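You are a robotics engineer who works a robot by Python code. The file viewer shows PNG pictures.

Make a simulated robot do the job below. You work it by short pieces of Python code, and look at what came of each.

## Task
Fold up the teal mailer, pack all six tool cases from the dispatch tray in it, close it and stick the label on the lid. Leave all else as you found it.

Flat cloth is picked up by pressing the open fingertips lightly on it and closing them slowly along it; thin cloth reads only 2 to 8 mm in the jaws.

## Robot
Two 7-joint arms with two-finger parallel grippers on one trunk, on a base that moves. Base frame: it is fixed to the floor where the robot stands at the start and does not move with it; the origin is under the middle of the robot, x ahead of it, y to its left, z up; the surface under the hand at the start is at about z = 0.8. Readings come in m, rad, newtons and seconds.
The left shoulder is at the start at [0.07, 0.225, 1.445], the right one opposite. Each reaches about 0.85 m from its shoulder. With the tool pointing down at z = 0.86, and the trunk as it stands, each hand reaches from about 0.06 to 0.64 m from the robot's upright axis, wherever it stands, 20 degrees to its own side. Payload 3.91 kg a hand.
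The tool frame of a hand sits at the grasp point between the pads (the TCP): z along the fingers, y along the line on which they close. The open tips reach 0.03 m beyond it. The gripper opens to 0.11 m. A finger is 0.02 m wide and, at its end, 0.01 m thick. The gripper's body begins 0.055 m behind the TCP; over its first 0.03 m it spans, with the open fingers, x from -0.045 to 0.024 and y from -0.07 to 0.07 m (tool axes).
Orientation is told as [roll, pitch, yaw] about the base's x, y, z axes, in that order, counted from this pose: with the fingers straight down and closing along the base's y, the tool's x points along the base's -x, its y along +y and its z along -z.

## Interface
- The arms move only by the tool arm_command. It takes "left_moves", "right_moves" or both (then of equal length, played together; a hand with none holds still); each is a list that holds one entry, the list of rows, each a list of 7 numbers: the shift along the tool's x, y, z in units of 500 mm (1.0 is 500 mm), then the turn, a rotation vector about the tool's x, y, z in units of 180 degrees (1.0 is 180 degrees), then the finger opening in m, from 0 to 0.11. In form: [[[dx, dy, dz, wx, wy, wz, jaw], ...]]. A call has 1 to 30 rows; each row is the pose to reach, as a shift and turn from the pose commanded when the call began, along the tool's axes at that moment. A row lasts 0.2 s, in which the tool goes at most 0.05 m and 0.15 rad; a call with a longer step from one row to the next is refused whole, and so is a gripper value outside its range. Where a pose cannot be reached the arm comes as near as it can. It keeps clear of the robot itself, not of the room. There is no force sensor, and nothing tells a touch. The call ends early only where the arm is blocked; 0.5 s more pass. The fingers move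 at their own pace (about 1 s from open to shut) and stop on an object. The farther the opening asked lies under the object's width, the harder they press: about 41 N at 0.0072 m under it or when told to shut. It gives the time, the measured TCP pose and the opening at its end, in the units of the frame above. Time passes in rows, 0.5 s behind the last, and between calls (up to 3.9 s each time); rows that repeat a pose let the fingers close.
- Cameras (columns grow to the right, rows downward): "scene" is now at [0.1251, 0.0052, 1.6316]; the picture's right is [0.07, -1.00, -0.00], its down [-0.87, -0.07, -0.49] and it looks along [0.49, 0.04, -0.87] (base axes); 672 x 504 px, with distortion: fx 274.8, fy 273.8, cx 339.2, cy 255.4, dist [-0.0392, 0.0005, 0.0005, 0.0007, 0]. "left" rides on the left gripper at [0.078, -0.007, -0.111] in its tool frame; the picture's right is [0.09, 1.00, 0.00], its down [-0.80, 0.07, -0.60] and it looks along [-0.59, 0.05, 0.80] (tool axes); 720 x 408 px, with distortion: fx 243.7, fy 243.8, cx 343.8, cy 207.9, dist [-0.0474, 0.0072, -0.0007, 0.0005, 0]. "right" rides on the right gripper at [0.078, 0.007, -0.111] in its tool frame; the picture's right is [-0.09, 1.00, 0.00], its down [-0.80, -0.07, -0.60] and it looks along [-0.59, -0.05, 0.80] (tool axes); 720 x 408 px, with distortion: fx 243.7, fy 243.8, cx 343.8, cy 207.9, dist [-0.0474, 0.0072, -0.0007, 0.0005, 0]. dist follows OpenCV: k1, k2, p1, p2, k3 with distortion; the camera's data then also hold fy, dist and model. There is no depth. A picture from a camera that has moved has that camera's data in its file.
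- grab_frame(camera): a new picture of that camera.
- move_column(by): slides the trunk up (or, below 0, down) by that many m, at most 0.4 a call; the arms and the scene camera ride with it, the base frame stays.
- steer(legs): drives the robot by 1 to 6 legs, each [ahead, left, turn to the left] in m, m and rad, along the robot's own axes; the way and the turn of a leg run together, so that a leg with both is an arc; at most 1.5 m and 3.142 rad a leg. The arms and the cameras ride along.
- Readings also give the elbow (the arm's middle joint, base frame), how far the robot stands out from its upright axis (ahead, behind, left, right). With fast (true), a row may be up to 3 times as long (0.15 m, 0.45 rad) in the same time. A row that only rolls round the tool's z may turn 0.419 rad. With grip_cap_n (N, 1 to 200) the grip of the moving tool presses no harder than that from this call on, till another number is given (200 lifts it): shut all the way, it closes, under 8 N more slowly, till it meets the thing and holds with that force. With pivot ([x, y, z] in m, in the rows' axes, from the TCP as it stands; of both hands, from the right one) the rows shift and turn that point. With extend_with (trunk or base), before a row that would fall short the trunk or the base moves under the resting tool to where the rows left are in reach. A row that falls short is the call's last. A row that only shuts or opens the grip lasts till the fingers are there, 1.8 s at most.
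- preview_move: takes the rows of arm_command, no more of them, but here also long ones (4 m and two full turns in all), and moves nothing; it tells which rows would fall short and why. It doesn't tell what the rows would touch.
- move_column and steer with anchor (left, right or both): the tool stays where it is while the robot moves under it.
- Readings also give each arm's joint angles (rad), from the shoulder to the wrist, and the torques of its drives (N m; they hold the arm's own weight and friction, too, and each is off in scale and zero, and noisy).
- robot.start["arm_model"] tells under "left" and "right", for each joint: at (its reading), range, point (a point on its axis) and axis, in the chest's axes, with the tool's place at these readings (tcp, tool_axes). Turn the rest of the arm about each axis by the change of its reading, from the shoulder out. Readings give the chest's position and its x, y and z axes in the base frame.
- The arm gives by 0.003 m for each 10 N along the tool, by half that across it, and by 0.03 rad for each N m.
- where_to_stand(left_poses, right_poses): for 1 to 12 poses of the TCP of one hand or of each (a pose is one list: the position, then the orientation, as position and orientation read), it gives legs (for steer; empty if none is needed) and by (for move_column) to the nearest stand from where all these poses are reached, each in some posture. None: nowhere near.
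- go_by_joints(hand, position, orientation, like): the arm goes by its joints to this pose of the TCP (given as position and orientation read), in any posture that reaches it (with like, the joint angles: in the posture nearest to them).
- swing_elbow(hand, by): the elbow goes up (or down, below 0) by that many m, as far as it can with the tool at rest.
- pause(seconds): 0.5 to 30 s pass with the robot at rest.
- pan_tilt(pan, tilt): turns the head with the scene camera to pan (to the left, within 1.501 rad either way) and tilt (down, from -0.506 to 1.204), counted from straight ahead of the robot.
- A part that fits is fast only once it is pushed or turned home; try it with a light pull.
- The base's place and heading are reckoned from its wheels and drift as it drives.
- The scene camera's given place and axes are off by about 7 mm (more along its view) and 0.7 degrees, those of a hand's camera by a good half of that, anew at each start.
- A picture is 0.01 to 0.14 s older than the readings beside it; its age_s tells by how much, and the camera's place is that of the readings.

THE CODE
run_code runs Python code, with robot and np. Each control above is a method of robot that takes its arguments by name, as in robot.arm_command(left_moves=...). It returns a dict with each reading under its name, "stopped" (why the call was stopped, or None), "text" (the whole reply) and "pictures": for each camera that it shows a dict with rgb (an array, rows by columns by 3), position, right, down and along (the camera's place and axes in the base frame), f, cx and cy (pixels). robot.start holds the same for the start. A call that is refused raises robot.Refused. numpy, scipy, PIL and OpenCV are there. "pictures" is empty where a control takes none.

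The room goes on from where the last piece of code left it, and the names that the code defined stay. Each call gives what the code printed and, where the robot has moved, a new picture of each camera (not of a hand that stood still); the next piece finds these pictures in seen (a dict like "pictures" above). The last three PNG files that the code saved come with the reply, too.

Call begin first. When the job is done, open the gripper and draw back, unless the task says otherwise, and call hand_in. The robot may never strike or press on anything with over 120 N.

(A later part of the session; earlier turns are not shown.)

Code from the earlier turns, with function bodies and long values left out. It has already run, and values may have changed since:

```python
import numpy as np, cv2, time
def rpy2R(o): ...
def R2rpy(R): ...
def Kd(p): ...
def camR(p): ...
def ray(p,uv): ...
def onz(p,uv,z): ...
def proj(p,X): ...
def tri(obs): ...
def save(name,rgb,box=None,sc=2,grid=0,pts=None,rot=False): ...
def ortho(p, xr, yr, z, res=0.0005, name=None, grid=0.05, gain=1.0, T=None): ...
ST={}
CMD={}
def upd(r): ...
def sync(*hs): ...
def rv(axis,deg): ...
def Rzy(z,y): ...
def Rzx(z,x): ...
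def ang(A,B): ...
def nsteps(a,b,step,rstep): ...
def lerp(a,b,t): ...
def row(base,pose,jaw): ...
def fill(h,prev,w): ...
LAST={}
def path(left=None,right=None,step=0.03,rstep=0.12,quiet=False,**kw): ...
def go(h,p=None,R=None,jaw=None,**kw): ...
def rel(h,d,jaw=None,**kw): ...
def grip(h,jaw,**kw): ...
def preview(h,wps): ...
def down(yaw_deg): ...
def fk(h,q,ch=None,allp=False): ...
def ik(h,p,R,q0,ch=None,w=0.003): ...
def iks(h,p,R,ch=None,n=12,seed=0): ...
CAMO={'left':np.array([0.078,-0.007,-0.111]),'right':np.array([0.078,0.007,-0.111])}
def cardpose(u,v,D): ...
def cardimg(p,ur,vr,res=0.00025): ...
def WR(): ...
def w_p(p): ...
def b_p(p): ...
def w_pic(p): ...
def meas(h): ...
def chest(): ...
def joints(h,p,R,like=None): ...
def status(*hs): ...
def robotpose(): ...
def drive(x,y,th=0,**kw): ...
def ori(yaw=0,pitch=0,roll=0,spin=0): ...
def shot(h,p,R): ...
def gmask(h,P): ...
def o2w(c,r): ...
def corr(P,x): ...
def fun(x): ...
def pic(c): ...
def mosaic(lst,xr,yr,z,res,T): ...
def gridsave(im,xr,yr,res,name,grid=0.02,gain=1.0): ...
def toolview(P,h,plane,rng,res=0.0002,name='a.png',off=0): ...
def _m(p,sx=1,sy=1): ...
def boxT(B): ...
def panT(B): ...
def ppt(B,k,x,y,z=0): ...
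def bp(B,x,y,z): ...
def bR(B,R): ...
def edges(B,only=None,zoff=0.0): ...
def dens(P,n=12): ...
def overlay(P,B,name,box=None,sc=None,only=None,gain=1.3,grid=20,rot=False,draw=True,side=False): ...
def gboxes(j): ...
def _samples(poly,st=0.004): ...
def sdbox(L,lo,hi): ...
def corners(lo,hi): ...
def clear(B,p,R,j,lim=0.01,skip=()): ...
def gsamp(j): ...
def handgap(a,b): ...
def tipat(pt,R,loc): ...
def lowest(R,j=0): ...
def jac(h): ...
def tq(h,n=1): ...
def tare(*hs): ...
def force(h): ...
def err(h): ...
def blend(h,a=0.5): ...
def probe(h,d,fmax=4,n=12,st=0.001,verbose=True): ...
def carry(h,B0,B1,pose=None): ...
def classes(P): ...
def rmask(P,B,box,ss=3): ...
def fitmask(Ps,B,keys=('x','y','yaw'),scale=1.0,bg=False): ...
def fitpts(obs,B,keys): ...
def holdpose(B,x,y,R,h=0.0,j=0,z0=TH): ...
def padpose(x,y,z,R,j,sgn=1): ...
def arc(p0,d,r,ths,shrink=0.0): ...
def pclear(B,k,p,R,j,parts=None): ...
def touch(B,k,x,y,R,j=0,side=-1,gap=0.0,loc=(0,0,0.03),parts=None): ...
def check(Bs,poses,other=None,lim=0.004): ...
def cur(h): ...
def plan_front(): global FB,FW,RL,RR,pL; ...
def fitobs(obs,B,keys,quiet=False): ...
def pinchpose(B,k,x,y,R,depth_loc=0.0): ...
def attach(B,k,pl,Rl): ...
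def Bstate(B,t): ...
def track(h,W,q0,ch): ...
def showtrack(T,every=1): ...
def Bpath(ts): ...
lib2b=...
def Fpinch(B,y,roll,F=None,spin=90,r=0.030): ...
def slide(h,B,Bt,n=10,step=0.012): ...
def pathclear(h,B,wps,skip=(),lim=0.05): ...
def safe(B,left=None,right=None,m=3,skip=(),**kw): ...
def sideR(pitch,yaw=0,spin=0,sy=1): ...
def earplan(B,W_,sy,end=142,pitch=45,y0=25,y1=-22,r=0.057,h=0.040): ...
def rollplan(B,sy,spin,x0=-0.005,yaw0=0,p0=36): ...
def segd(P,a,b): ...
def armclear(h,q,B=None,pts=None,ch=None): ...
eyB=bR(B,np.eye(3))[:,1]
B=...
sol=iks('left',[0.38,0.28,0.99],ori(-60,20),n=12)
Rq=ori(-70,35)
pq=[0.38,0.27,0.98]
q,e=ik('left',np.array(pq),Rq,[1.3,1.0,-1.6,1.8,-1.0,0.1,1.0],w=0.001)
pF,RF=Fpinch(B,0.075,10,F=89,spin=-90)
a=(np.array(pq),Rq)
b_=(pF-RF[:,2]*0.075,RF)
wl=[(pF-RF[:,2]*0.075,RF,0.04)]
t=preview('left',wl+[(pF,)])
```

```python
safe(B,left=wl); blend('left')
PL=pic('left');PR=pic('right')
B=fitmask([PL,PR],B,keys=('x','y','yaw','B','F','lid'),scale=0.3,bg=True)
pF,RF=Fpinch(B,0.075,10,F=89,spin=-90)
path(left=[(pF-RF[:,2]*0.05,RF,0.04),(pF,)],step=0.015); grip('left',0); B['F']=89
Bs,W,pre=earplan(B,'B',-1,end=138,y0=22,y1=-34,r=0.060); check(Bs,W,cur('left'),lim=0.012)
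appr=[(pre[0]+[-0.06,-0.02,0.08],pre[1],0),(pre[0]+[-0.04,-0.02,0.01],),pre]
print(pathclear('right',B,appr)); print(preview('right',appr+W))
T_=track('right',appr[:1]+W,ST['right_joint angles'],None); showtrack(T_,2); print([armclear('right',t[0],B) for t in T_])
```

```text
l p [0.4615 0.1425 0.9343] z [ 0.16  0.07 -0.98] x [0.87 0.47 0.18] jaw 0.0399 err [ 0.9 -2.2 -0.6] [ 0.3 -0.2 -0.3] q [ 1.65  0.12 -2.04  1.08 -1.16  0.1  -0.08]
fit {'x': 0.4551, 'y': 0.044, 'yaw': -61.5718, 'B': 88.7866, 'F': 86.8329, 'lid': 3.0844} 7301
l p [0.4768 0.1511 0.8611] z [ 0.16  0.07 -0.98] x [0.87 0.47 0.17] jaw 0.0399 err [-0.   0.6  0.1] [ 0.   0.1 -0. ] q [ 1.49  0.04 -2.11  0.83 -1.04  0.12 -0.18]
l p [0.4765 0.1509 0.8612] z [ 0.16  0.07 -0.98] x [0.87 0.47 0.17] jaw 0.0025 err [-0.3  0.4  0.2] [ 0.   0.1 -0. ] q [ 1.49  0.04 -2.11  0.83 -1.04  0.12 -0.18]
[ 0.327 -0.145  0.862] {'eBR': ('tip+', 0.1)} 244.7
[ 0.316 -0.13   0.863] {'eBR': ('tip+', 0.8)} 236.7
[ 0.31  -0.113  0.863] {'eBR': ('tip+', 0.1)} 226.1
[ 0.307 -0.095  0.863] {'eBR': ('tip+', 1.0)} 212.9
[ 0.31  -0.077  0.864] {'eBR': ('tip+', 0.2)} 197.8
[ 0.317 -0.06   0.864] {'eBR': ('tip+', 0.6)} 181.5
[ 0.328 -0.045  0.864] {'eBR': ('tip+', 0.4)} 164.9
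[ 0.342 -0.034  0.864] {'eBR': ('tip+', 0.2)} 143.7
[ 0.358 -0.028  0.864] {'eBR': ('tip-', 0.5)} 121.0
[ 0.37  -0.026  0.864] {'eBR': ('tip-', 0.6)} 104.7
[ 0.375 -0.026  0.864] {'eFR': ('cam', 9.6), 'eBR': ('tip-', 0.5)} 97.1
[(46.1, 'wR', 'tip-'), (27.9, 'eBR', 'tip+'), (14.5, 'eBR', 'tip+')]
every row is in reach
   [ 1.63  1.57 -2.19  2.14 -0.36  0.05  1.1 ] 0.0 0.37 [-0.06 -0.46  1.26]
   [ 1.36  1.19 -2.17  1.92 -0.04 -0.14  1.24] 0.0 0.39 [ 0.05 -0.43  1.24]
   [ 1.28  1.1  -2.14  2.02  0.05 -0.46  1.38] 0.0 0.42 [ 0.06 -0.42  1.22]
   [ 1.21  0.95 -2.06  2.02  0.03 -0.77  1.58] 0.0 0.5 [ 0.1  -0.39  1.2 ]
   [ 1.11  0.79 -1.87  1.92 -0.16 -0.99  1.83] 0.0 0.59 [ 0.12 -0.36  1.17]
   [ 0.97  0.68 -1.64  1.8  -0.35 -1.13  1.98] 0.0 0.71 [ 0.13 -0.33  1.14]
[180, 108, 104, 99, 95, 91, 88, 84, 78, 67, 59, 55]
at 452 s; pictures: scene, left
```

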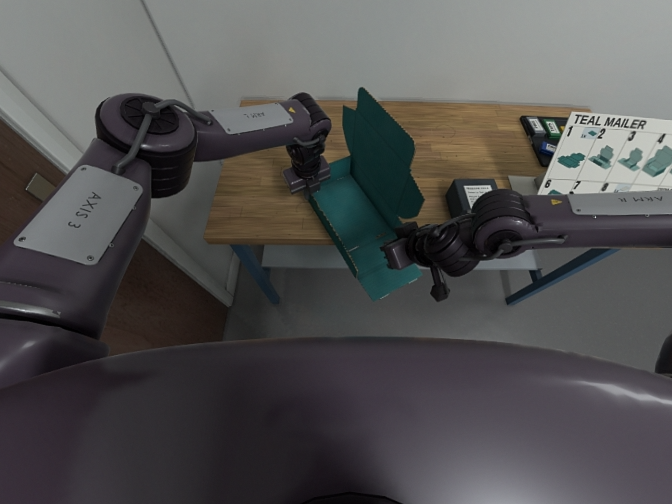

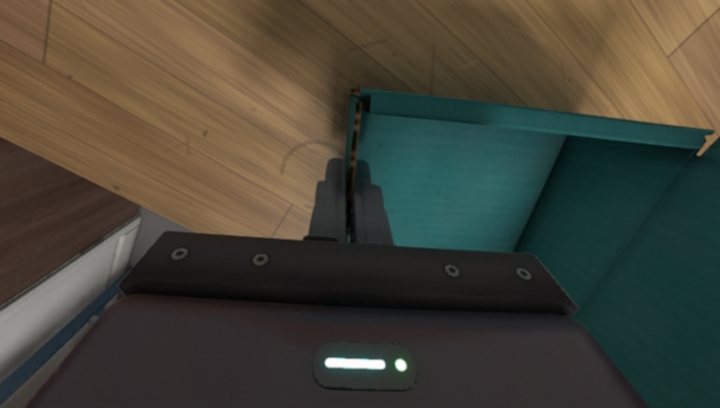

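```python
assert safe(B,right=appr); blend('right')
assert path(right=W,step=0.01,rstep=0.07)
path(right=W[6:-1][::-1]+[(W[6][0]-eyB*0.04+[0,0,0.03],)],step=0.015)
B['eBR']=96
Bs,W,pre=earplan(B,'F',-1,end=139,pitch=28,y0=8,y1=-5,r=0.058,h=0.040); check(Bs[::2],W[::2],cur('left'),lim=0.012)
appr=[(pre[0]+[0,0.0,0.075],pre[1],0),pre]
t=preview('right',appr+W); print(t); print(pathclear('right',B,appr))
overlay(pic('right'),B,'a.png',box=(160,0,560,240))
```

```text
r p [ 0.3346 -0.1576  0.8648] z [ 0.45  0.54 -0.71] x [-0.45 -0.54 -0.71] jaw 0.0 err [0.8 0.1 2.7] [-0.1  0.1 -0.3] q [ 1.34  1.22 -2.09  1.82 -0.13  0.05  1.16]
r p [ 0.3774 -0.0243  0.8627] z [ 0.7  -0.07 -0.71] x [-0.7   0.07 -0.71] jaw 0.0 err [ 2.   1.3 -1. ] [-0.1 -0.  -0.1] q [ 0.94  0.65 -1.6   1.78 -0.36 -1.18  1.99]
r p [ 0.2966 -0.0634  0.8919] z [ 0.68  0.18 -0.71] x [-0.69 -0.17 -0.71] jaw 0.0 err [ 4.   0.8 -2.1] [0.2 0.1 0.2] q [ 1.18  1.01 -2.02  2.15  0.04 -0.93  1.61]
[0.237 0.037 0.868] {'eFR': ('tip-', 0.2)} 183.8
[0.251 0.011 0.868] {'eFR': ('tip-', 0.1)} 184.9
[ 0.279 -0.005  0.869] {'eFR': ('tip-', 0.7)} 170.3
[ 0.314 -0.004  0.869] {'eFR': ('tip-', 0.0)} 141.7
[0.338 0.009 0.869] {'eFR': ('tip+', 0.0)} 115.7
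[0.349 0.024 0.869] {'eFR': ('tip+', 0.0)} 99.0
every row is in reach
[(29.6, 'eFR', 'tip+'), (14.7, 'eFR', 'tip-')]
at 463 s; pictures: scene, right, a.png
```

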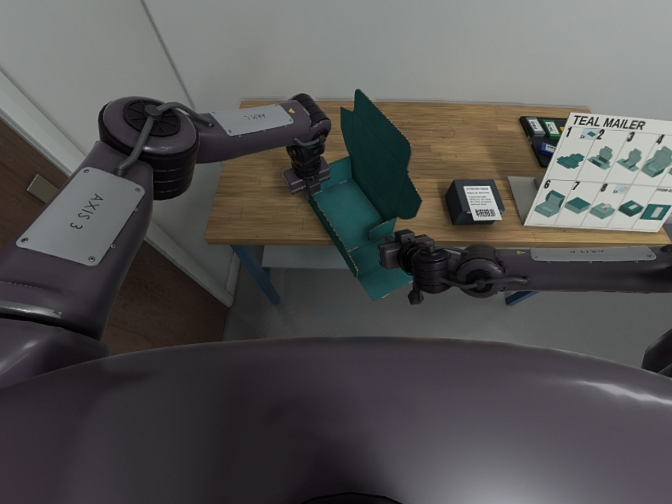

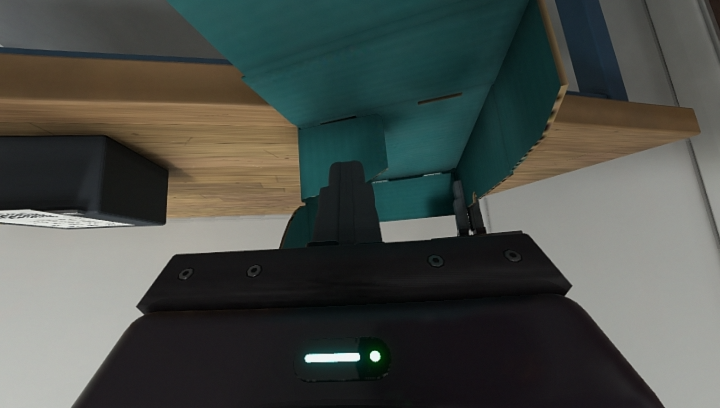

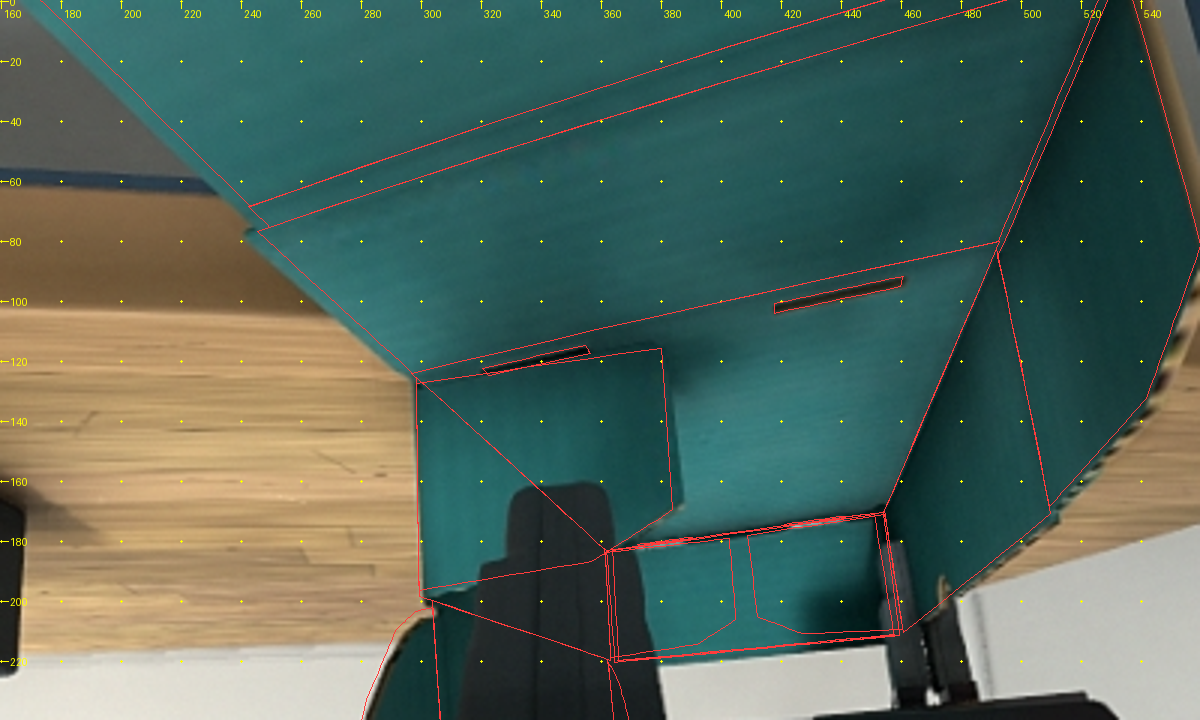

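```python
PR=pic('right'); save('a.png',np.clip(PR['rgb']*1.4,0,255),(360,160,470,225),10)
print(PR['position'],ppt(B,'base',-0.043,0.117,0.0015),proj(PR,ppt(B,'base',-0.043,0.117,0.0015)),proj(PR,ppt(B,'base',-0.043,0.117,0.0065)))
assert safe(B,right=appr); blend('right')
assert path(right=W,step=0.01,rstep=0.07)
path(right=W[6:-1][::-1]+[(W[6][0]-eyB*0.04+[0,0,0.03],)],step=0.015)
B['eFR']=92
go('right',bp(B,-0.0,-0.205,0.14),sideR(35,0,0,-1))
PR=pic('right');overlay(PR,B,'b.png',box=(160,0,560,260))
```

```text
[ 0.1674 -0.09    0.9163] [0.5375 0.1375 0.803 ] [430.5526 172.9714] [430.8957 175.7645]
r p [0.231  0.0509 0.8648] z [ 0.44  0.16 -0.88] x [-0.83 -0.3  -0.47] jaw 0.0 err [ 0.9  0.6 -2.7] [ 0.  -0.1 -0.3] q [ 1.04  0.54 -1.68  2.01 -1.03 -0.98  2.4 ]
r p [0.3488 0.0251 0.8692] z [ 0.39  0.25 -0.89] x [-0.74 -0.49 -0.47] jaw 0.0 err [-0.2  1.5  0.4] [-0.3  0.1 -0.2] q [ 1.19  0.62 -1.68  1.76 -0.79 -0.57  1.86]
r p [ 0.2789 -0.0239  0.8983] z [ 0.41  0.23 -0.88] x [-0.77 -0.43 -0.47] jaw 0.0 err [ 0.6 -0.6 -0.7] [0.1 0.  0.3] q [ 1.2   0.86 -1.7   2.1  -0.84 -0.69  2.01]
r p [ 0.2744 -0.0544  0.9403] z [ 0.5   0.27 -0.82] x [-0.72 -0.4  -0.57] jaw 0.0 err [-0.5 -0.9  0.3] [-0.2 -0.   0.3] q [ 1.21  1.08 -1.68  2.26 -0.7  -0.7   1.87]
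at 473 s; pictures: scene, right, a.png, b.png
```

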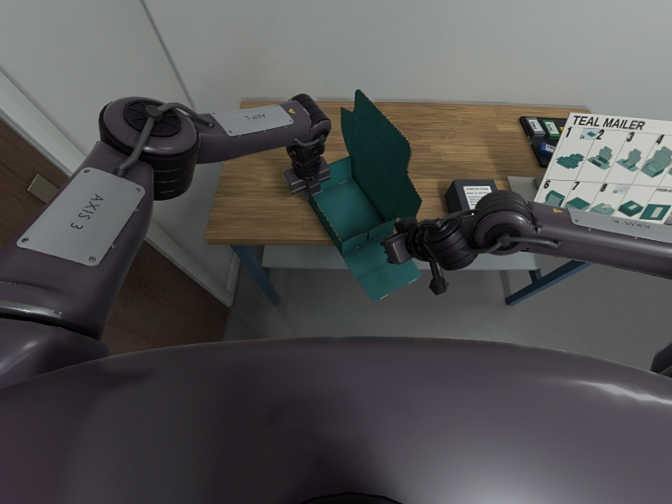

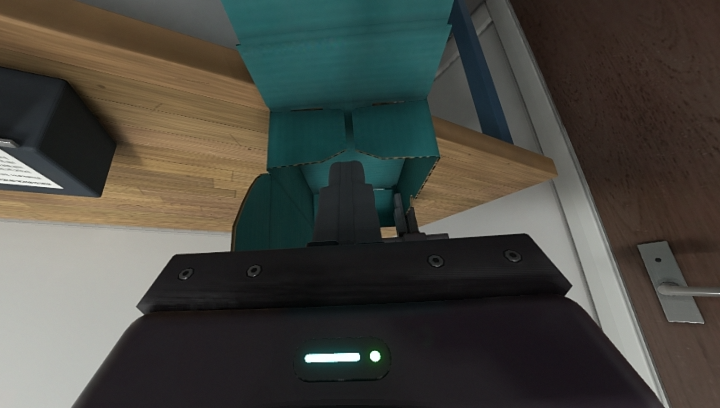

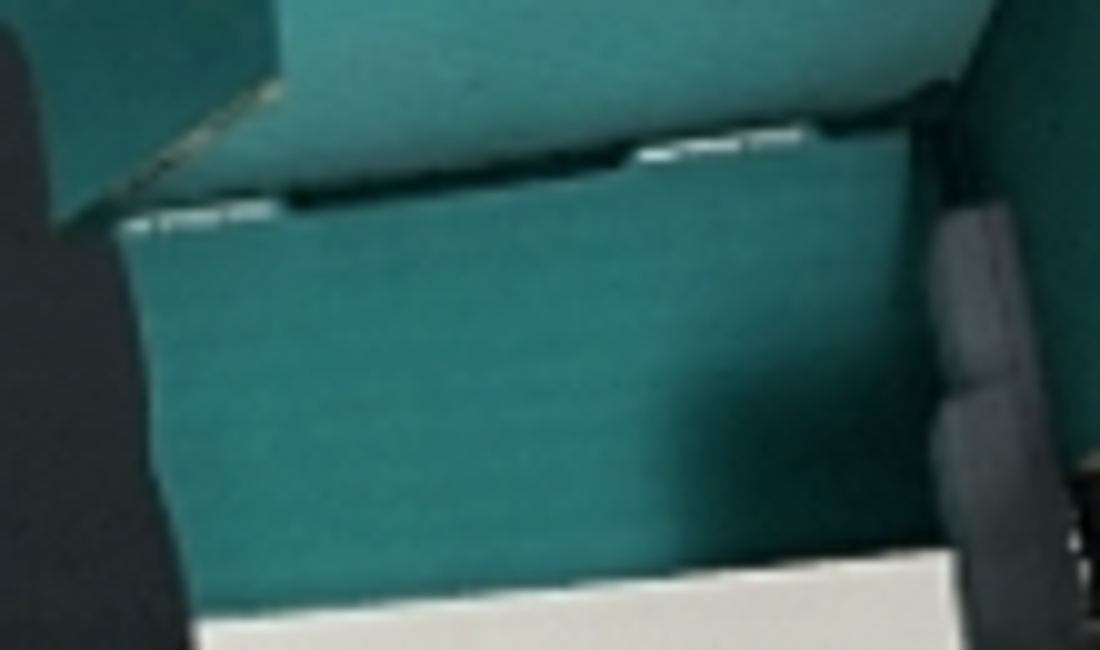

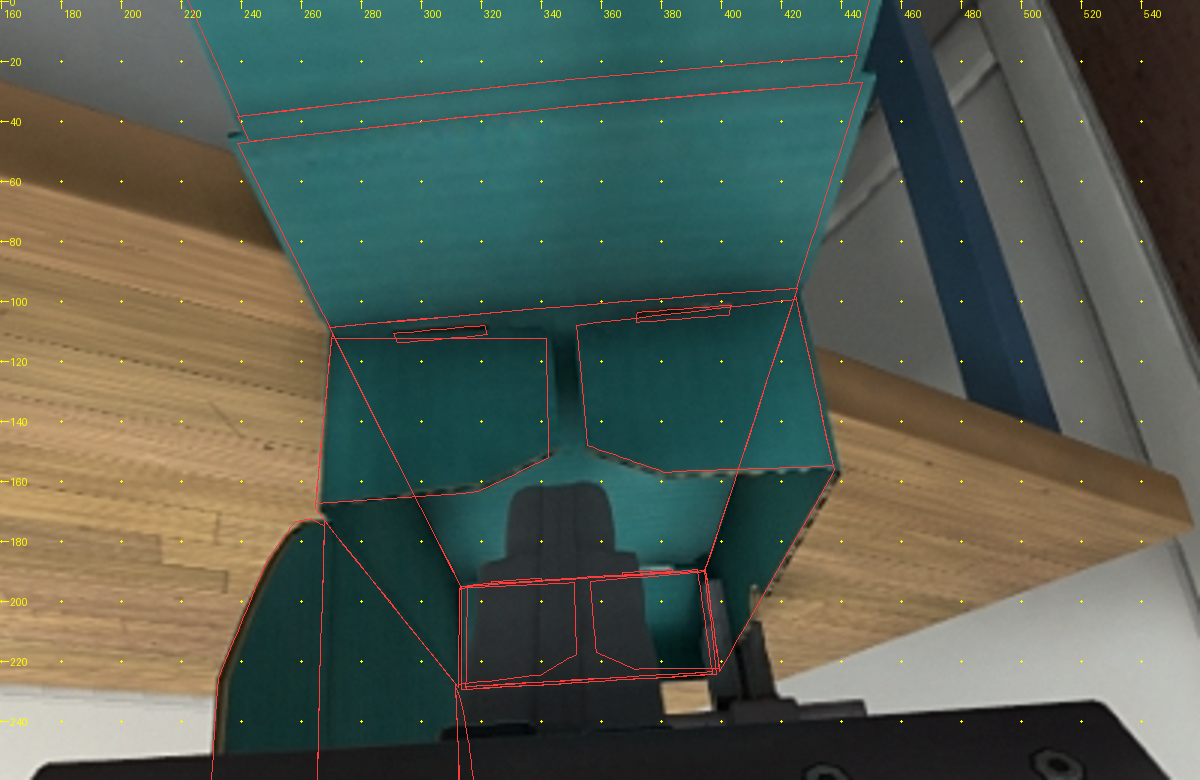

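```python
R=sideR(65,0,0,-1); cam=bp(B,0.080,-0.38,0.13); p=cam-R@CAMO['right']
wr=[(CMD['right'][0]-eyB*0.03+[0,0,0.02],),(p,R,0.08)]
t=preview('right',wr); print(p,t)
if 'every' in t:
    safe(B,right=wr)
    PR=pic('right'); overlay(PR,dict(B,lid=0,B=90),'a.png',box=(220,0,480,260));save('b.png',PR,(220,0,480,260),3.46,grid=20)
```

```text
[ 0.2798 -0.1498  0.9538] every row is in reach
r p [ 0.2815 -0.148   0.9543] z [ 0.8   0.43 -0.42] x [-0.37 -0.21 -0.91] jaw 0.0803 err [1.7 1.8 0.5] [-0.2 -0.   0.3] q [ 0.88  1.49 -1.87  2.24  0.47 -0.23  1.02]
at 476 s; pictures: scene, right, a.png, b.png
```

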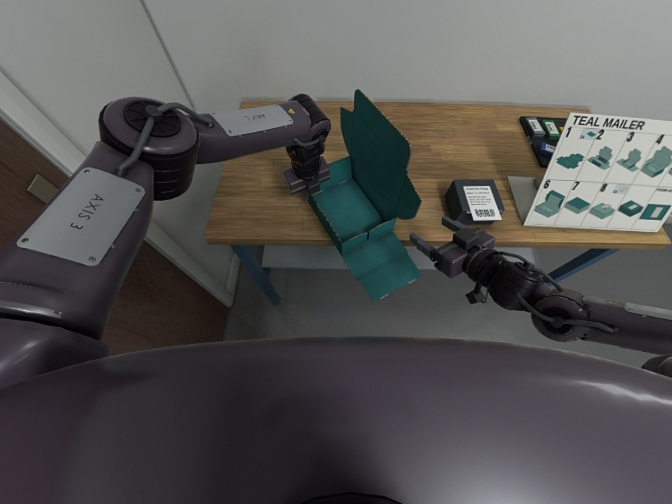

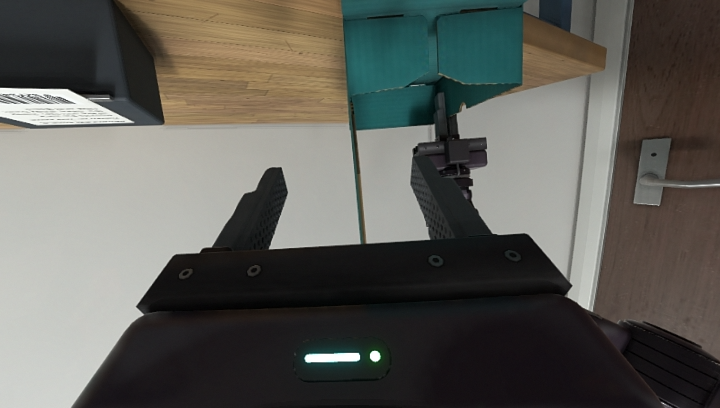

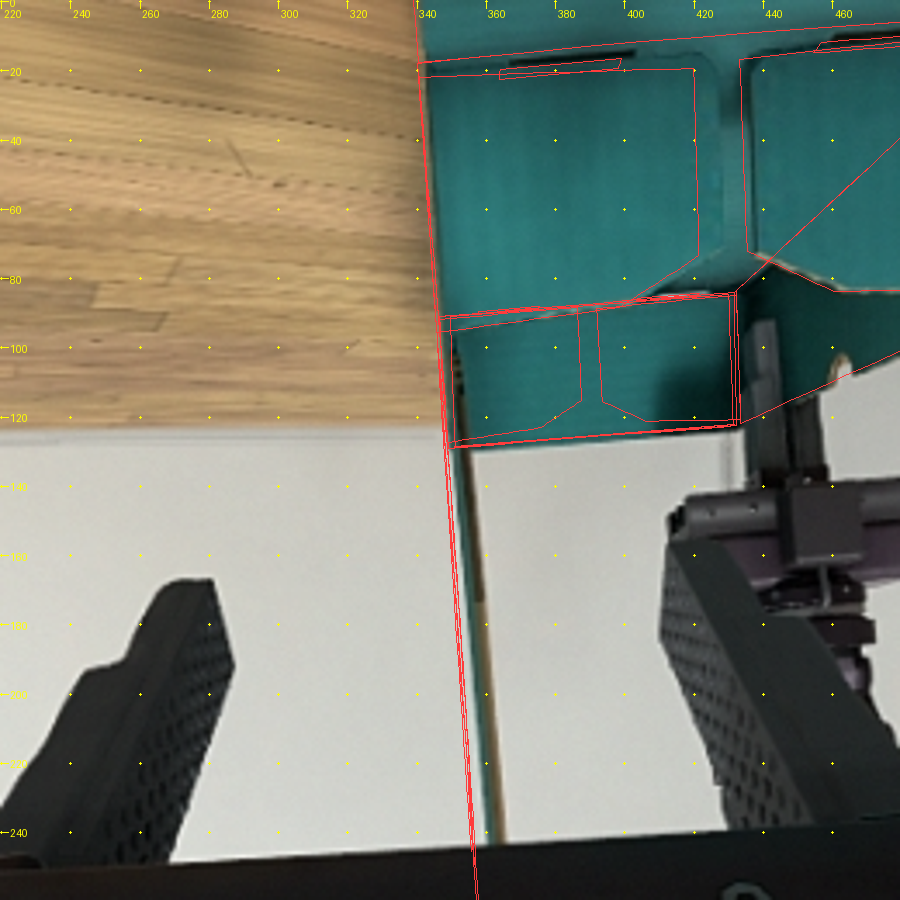

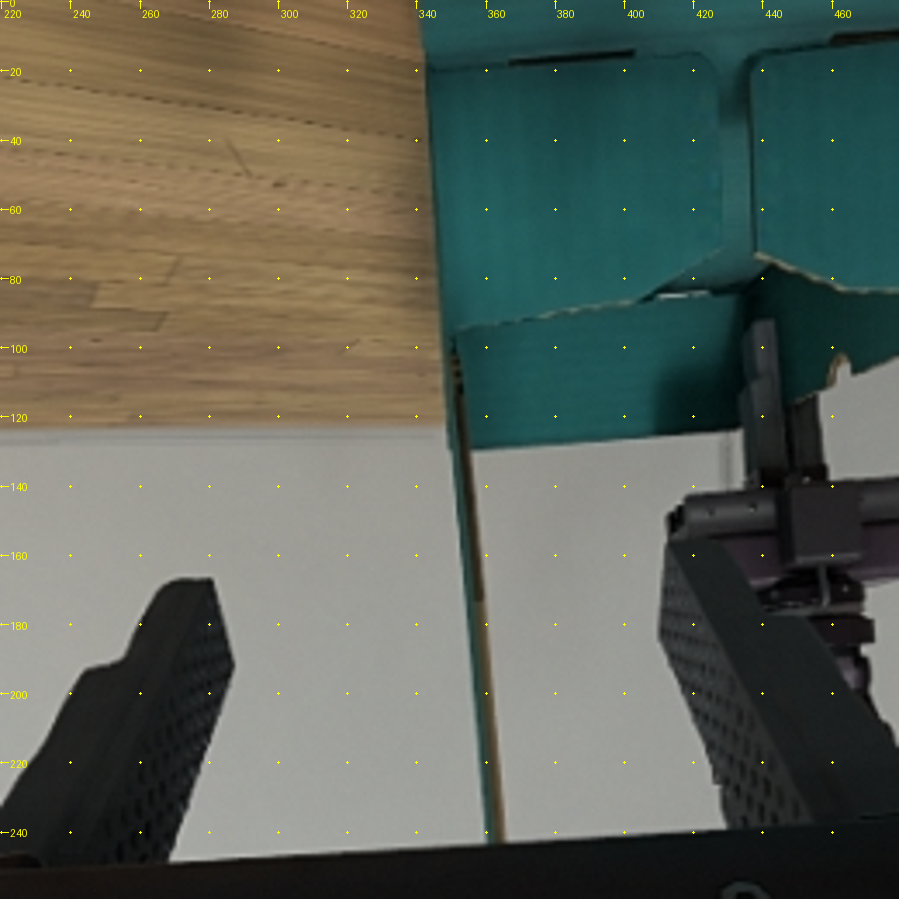

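```python
exB=bR(B,np.eye(3))[:,0]; eyB=bR(B,np.eye(3))[:,1]
B=dict(B,x=B['x']-exB[0]*0.002,y=B['y']-exB[1]*0.002,B=90,lid=2.5)
RlR=Rzx([-np.sin(np.radians(8)),np.cos(np.radians(8)),0],[-1,0,0]); plR=np.array([0.238,-0.130,0])-RlR[:,2]*0.03
def lidpose(l,j=0.0): return attach(dict(B,lid=l),'wR',plR,RlR)+(j,)
g0=lidpose(2.5,0.04)
wr=[(g0[0]-g0[1][:,2]*0.07,g0[1],0.04),g0]
print(pathclear('right',B,wr),[clear(dict(B,lid=l),*lidpose(l,0.003),lim=0.02) for l in(-25,-55)])
print(preview('right',wr+[lidpose(l) for l in(-20,-40,-55)]))
safe(B,right=wr[:1]); blend('right'); path(right=wr[1:]); grip('right',0)
for l in (-10,-20,-30,-40):
    path(right=[lidpose(l+5),lidpose(l)],step=0.01); print(l,np.round(ST['right_joint torques'],2))
PS=pic('scene');PR=pic('right');overlay(PS,dict(B,lid=-40),'a.png');overlay(PR,dict(B,lid=-40),'b.png',box=(100,0,620,260))
```

```text
[(27.8, 'wR', 'tip-'), (18.5, 'wR', 'tip-')] [{'lid': ('tip-', 12.7), 'wR': ('fin+', -0.0)}, {'lid': ('tip+', 12.7), 'wR': ('fin+', -0.0)}]
every row is in reach
r p [ 0.2915 -0.1307  0.9708] z [ 0.87  0.47 -0.14] x [-0.1  -0.1  -0.99] jaw 0.0401 err [ 1.6  1.1 -0.2] [ 0.3 -0.1  0.3] q [ 0.82  1.33 -1.97  2.12  0.9  -0.06  0.87]
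r p [ 0.3522 -0.0996  0.9618] z [ 0.87  0.47 -0.14] x [-0.1  -0.11 -0.99] jaw 0.0401 err [ 1.2 -0.4  0.5] [-0.2  0.   0.2] q [ 0.86  1.15 -1.87  1.98  0.8  -0.17  0.94]
r p [ 0.3524 -0.0998  0.9622] z [ 0.87  0.47 -0.14] x [-0.11 -0.1  -0.99] jaw 0.0019 err [ 1.4 -0.6  0.9] [0.1 0.2 0.4] q [ 0.86  1.16 -1.87  1.98  0.79 -0.16  0.95]
r p [ 0.3628 -0.117   0.9609] z [ 0.86  0.49 -0.14] x [-0.2   0.07 -0.98] jaw 0.0019 err [ 2.6 -0.7  0.9] [-0.7 -0.4 -0.2] q [ 0.86  1.19 -1.83  1.94  0.74 -0.1   1.2 ]
-10 [7.63 3.92 4.94 4.93 0.96 0.56 0.39]
r p [ 0.369  -0.1325  0.9561] z [ 0.85  0.51 -0.13] x [-0.28  0.22 -0.93] jaw 0.0019 err [ 1.6 -3.   0.1] [-0.6 -0.3  0.1] q [ 0.9   1.2  -1.86  1.89  0.73 -0.03  1.43]
-20 [6.19 2.68 3.86 4.86 0.42 0.5  0.49]
r p [ 0.3755 -0.1435  0.9506] z [ 0.84  0.53 -0.12] x [-0.35  0.36 -0.87] jaw 0.0019 err [ 1.3 -1.5  1.2] [-0.9 -0.5 -0.2] q [ 0.88  1.21 -1.84  1.84  0.72  0.04  1.63]
-30 [6.68 2.55 4.43 4.98 0.73 0.69 0.54]
r p [ 0.3813 -0.1562  0.9427] z [ 0.83  0.55 -0.11] x [-0.42  0.49 -0.77] jaw 0.0019 err [ 1.  -3.   2.2] [-0.5 -0.4 -0.1] q [ 0.84  1.19 -1.8   1.76  0.72  0.11  1.84]
-40 [7.42 2.58 4.66 4.93 0.67 0.74 0.46]
at 484 s; pictures: scene, right, a.png, b.png
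```

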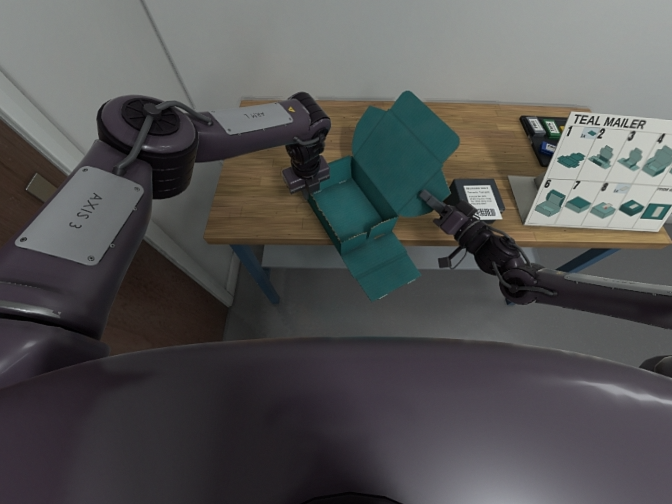

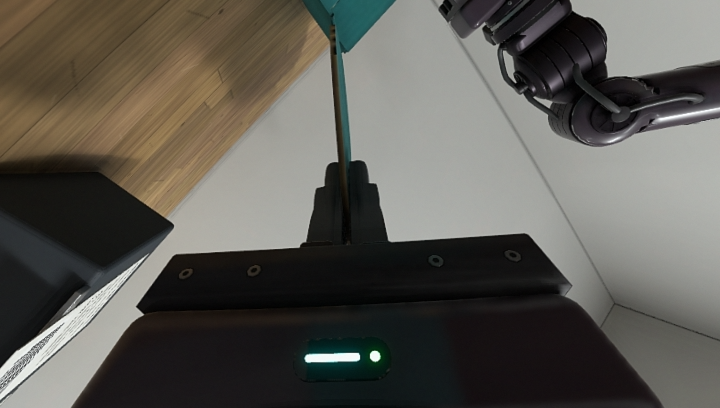

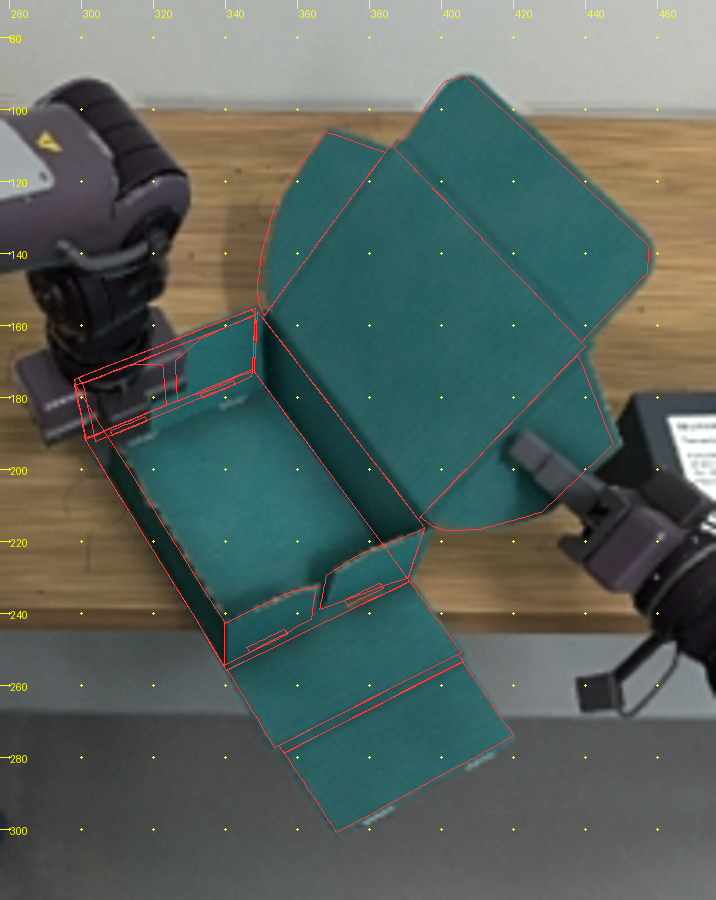

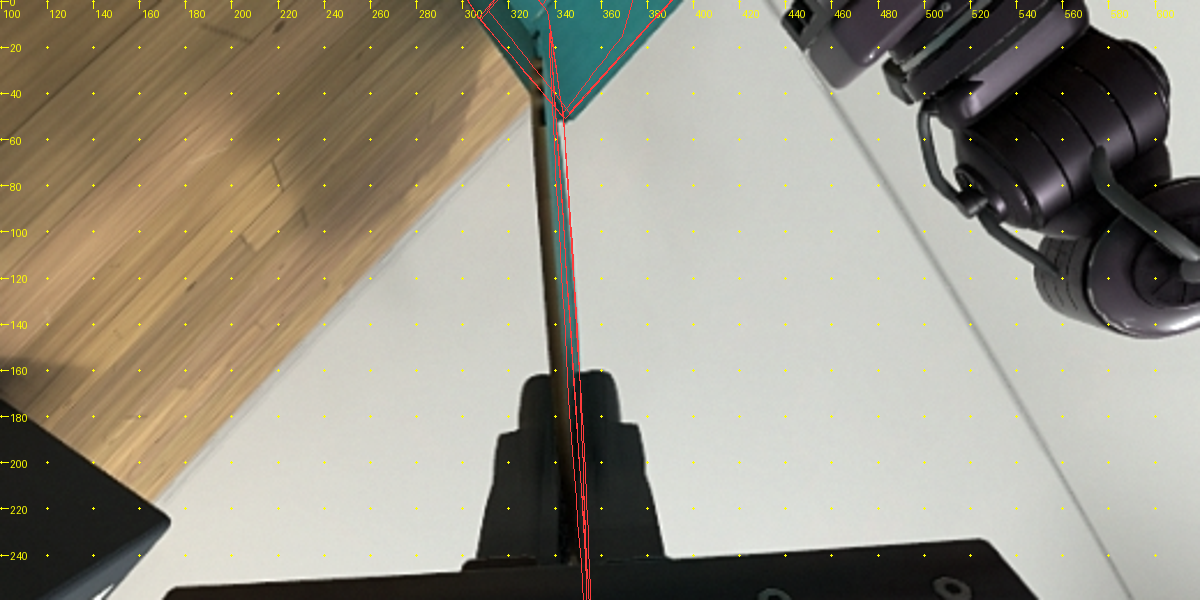

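```python
path(right=[lidpose(l) for l in(-30,-20,-12)],step=0.01)
grip('right',0.06)
g=cur('right'); go('right',g[0]-g[1][:,2]*0.08)
PS=pic('scene');PR=pic('right');PL=pic('left')
overlay(PL,B,'a.png',box=(300,40,720,260));overlay(PR,dict(B,lid=-10),'b.png',box=(200,0,560,260));save('c.png',np.clip(PL['rgb']*1.3,0,255),(300,40,720,260),2.857)
```

```text
r p [ 0.3605 -0.1187  0.9598] z [ 0.86  0.5  -0.14] x [-0.22  0.12 -0.97] jaw 0.0019 err [-1.2  0.3  0.4] [ 0.   0.2 -0.1] q [ 0.89  1.19 -1.87  1.93  0.75 -0.09  1.26]
r p [ 0.3607 -0.1182  0.96  ] z [ 0.86  0.5  -0.14] x [-0.22  0.12 -0.97] jaw 0.0597 err [-1.   0.8  0.6] [0.1 0.1 0.1] q [ 0.89  1.19 -1.87  1.94  0.75 -0.09  1.26]
r p [ 0.2924 -0.1586  0.9683] z [ 0.86  0.5  -0.14] x [-0.22  0.12 -0.97] jaw 0.0597 err [-0.8  0.1 -2. ] [ 0.   0.1 -0. ] q [ 0.79  1.4  -1.92  2.08  0.84  0.04  1.2 ]
at 489 s; pictures: scene, right, a.png, b.png, c.png
```

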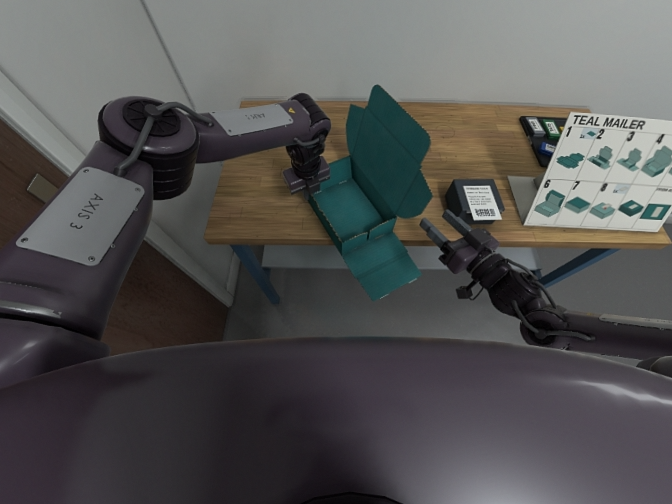

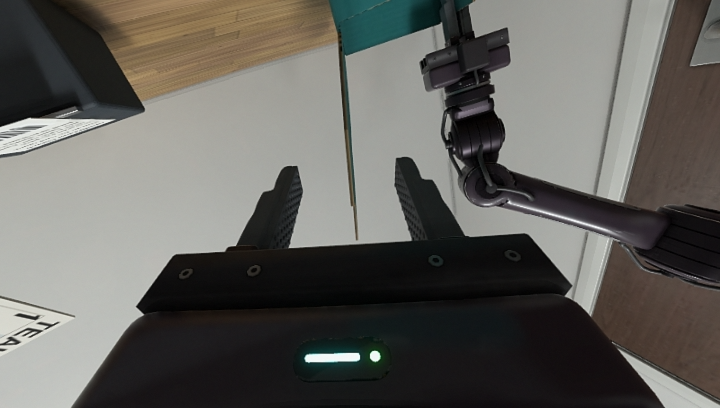

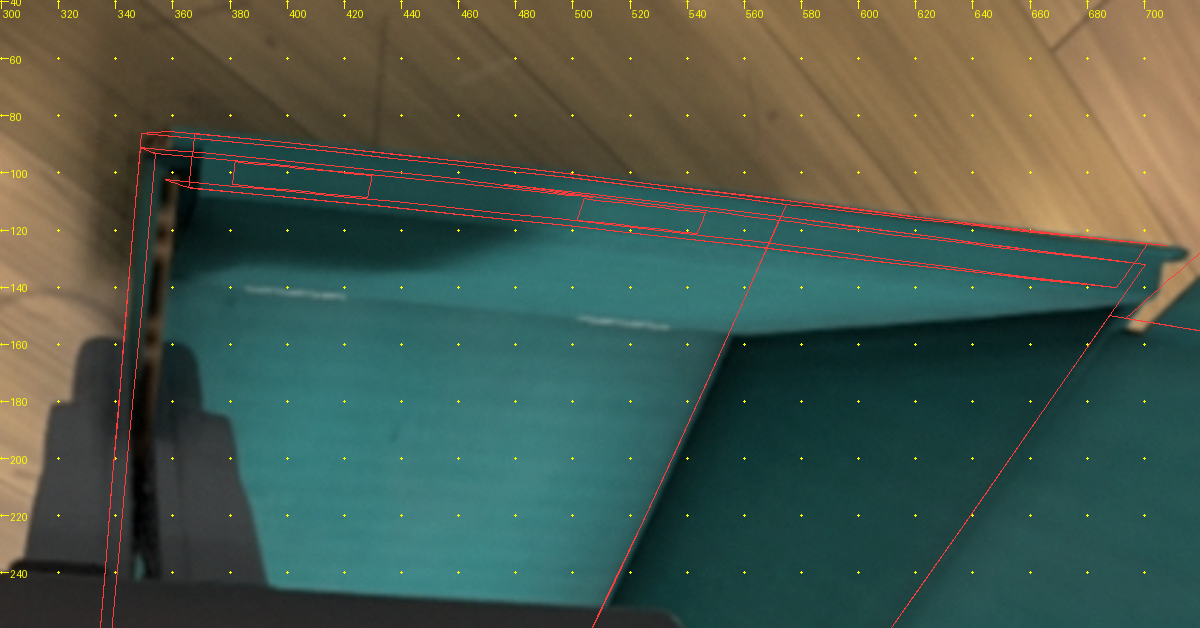

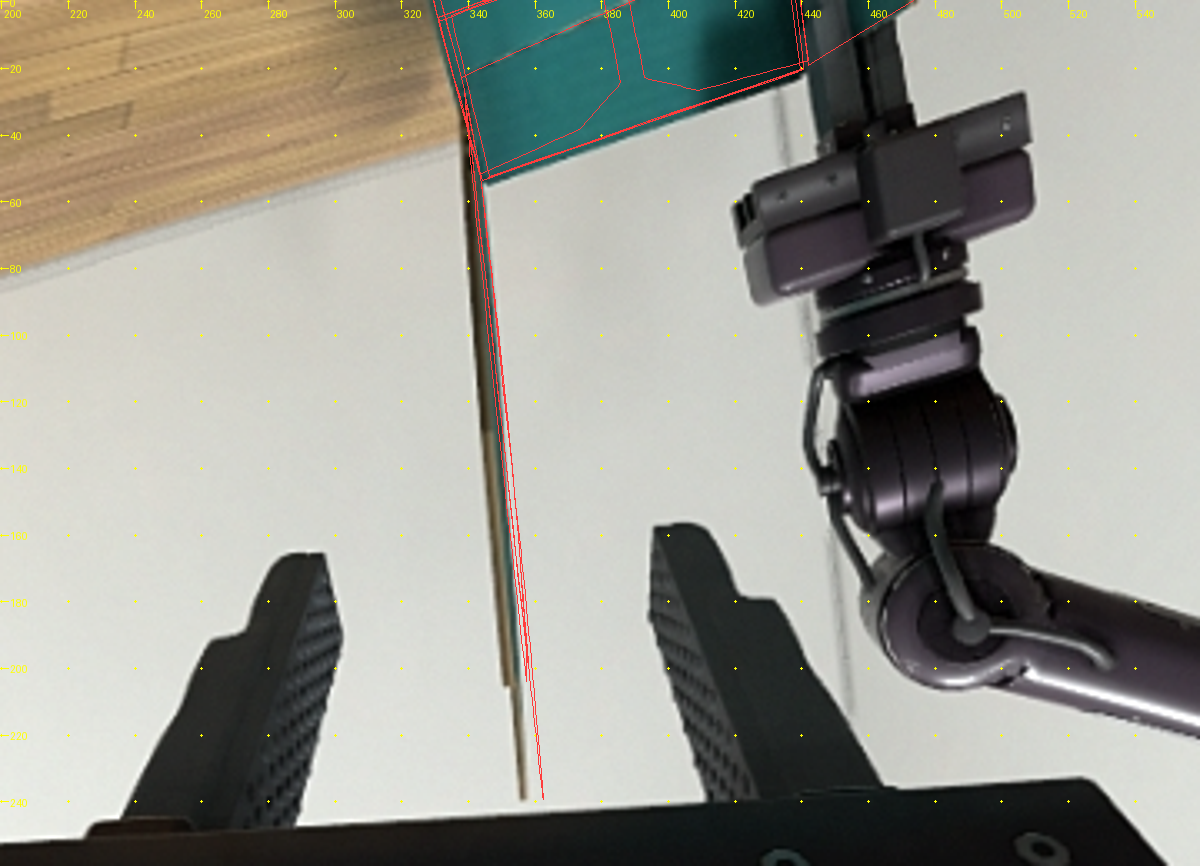

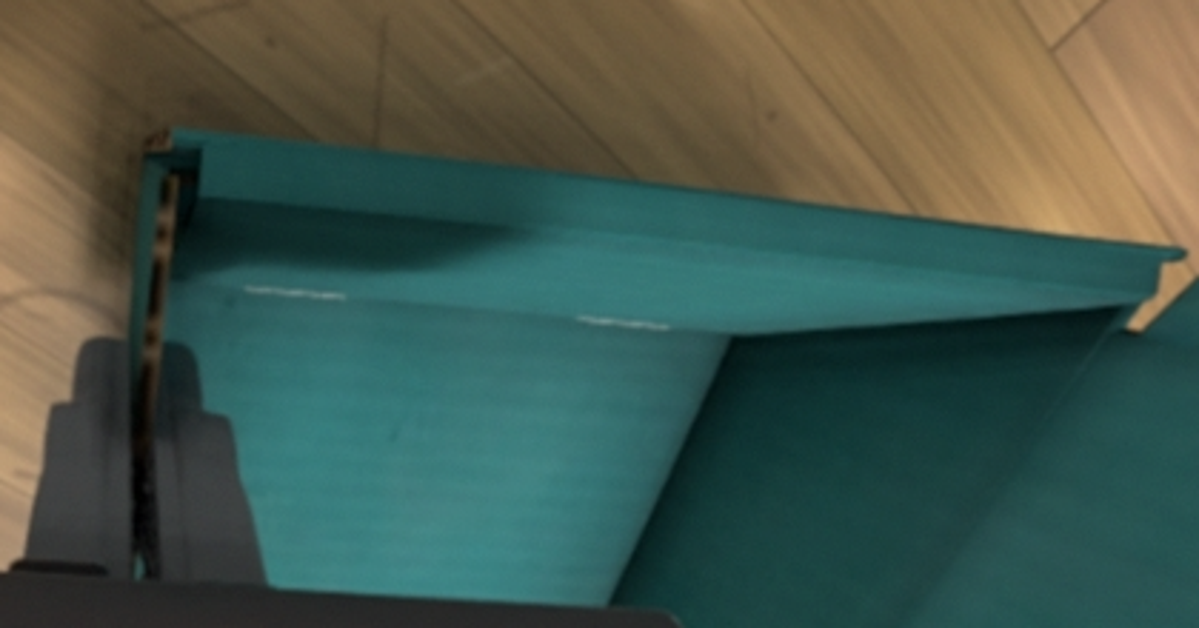

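```python
B=dict(B,lid=-11,IL=70)
go('right',bp(B,-0.0,-0.215,0.145),sideR(35,0,0,-1),0.0,quiet=True)
PR=pic('right');PL=pic('left')
B=fitmask([PR],B,keys=('x','y','yaw','lid'),scale=0.3,bg=True)
overlay(PR,B,'a.png',box=(160,0,560,260))
exB=bR(B,np.eye(3))[:,0]; eyB=bR(B,np.eye(3))[:,1]
RP=rollplan(B,-1,-90,yaw0=0,p0=40)
print([handgap(w,cur('left')) for b,w in RP[-9:]]); print(RP[10][1][1][:,0],-exB)
w0=RP[0][1]
appr=[(w0[0]-eyB*0.03+[0,0,0.09],w0[1],0),(w0[0]-eyB*0.035+[0,0,-0.006],),(w0[0]+[0,0,-0.006],)]
print(pathclear('right',B,appr)); t=preview('right',appr+[w for b,w in RP]); print(t)
T_=track('right',[appr[0]]+[w for b,w in RP],ST['right_joint angles'],None); showtrack(T_,3); print([armclear('right',t[0],B) for t in T_[::3]])
```

```text
fit {'x': 0.4497, 'y': 0.0457, 'yaw': -60.8652, 'lid': -9.8463} 5361
[np.float64(89.2), np.float64(82.3), np.float64(76.9), np.float64(72.2), np.float64(62.9), np.float64(54.8), np.float64(59.1), np.float64(63.3), np.float64(67.5)]
[-0.4869  0.8735 -0.    ] [-0.4869  0.8735 -0.    ]
[(99, '', ''), (18.2, 'IR', 'tip+'), (3.9, 'IR', 'fin+')]
every row is in reach
   [ 0.77  1.39 -1.9   2.37  0.24 -0.65  2.59] 0.0 0.14 [-0.03 -0.45  1.22]
   [ 0.8   1.25 -1.84  2.26  0.14 -0.68  2.71] 0.0 0.25 [ 0.   -0.44  1.2 ]
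   [ 0.33  1.09 -0.91  2.28 -0.59 -0.8   2.98] 0.0001 0.02 [-0.01 -0.42  1.14]
   [ 0.27  0.88 -0.72  2.17 -0.76 -0.85  2.94] 0.0 0.07 [-0.01 -0.38  1.09]
   [ 0.34  0.58 -0.6   1.95 -1.11 -0.95  2.98] 0.0 0.02 [ 0.03 -0.31  1.04]
   [ 0.4   0.37 -0.53  1.73 -1.31 -1.05  2.98] 0.0 0.02 [ 0.05 -0.26  1.03]
   [ 0.47  0.22 -0.49  1.47 -1.45 -1.16  2.98] 0.0251 0.02 [ 0.07 -0.21  1.03]
   [ 0.54  0.18 -0.55  1.3  -1.45 -1.17  2.98] 0.045 0.02 [ 0.09 -0.2   1.03]
[221, 184, 149, 122, 83, 51, 18, -1]
at 492 s; pictures: scene, right, a.png
```

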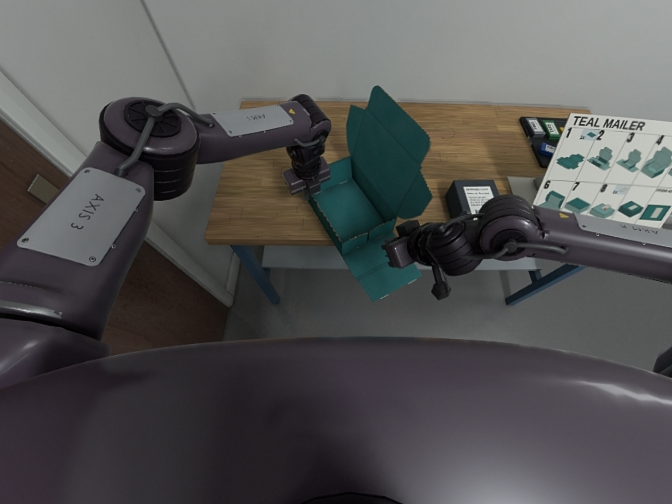

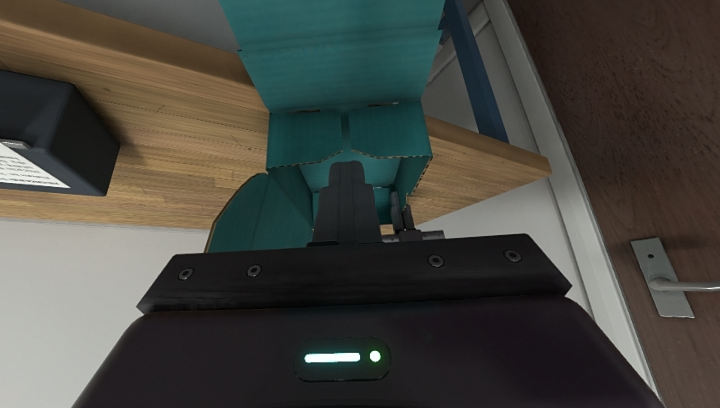

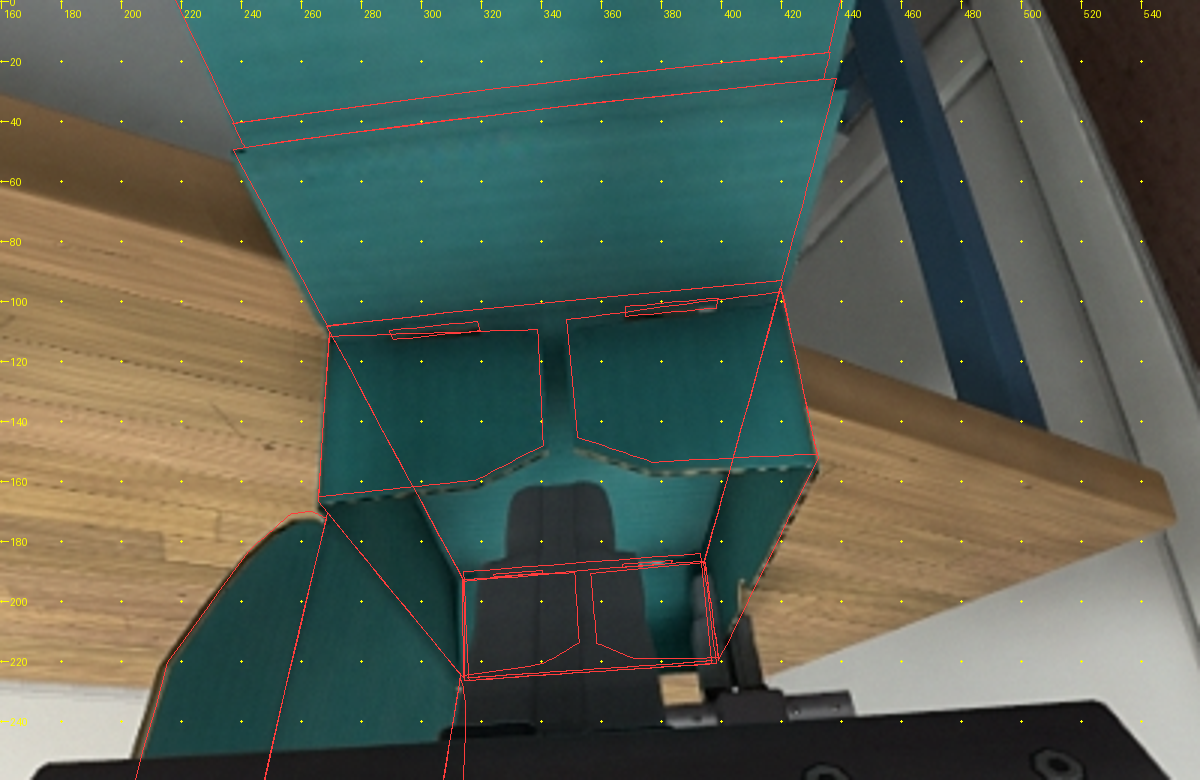

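```python
save('a.png',np.clip(PR['rgb']*1.5,0,255),(220,20,460,180),5,grid=10)
B=dict(B,x=0.4541,y=0.0458,yaw=-61.3)
r=upd(robot.swing_elbow(hand='right',by=-0.17)); print(r['stopped'],[l for l in r['text'].split('\n') if 'reach' in l],ST['right_elbow']); status('right')
```

```text
None [] [-0.0747, -0.3515, 1.055]
r p [ 0.2639 -0.0554  0.9454] z [ 0.51  0.28 -0.82] x [-0.72 -0.39 -0.58] jaw 0.0 err [-1.2  1.2  0.4] [ 0.2 -0.2  0.3] q [ 0.1   0.76 -0.41  2.28 -1.14 -0.91  1.5 ]
at 494 s; pictures: scene, a.png
```

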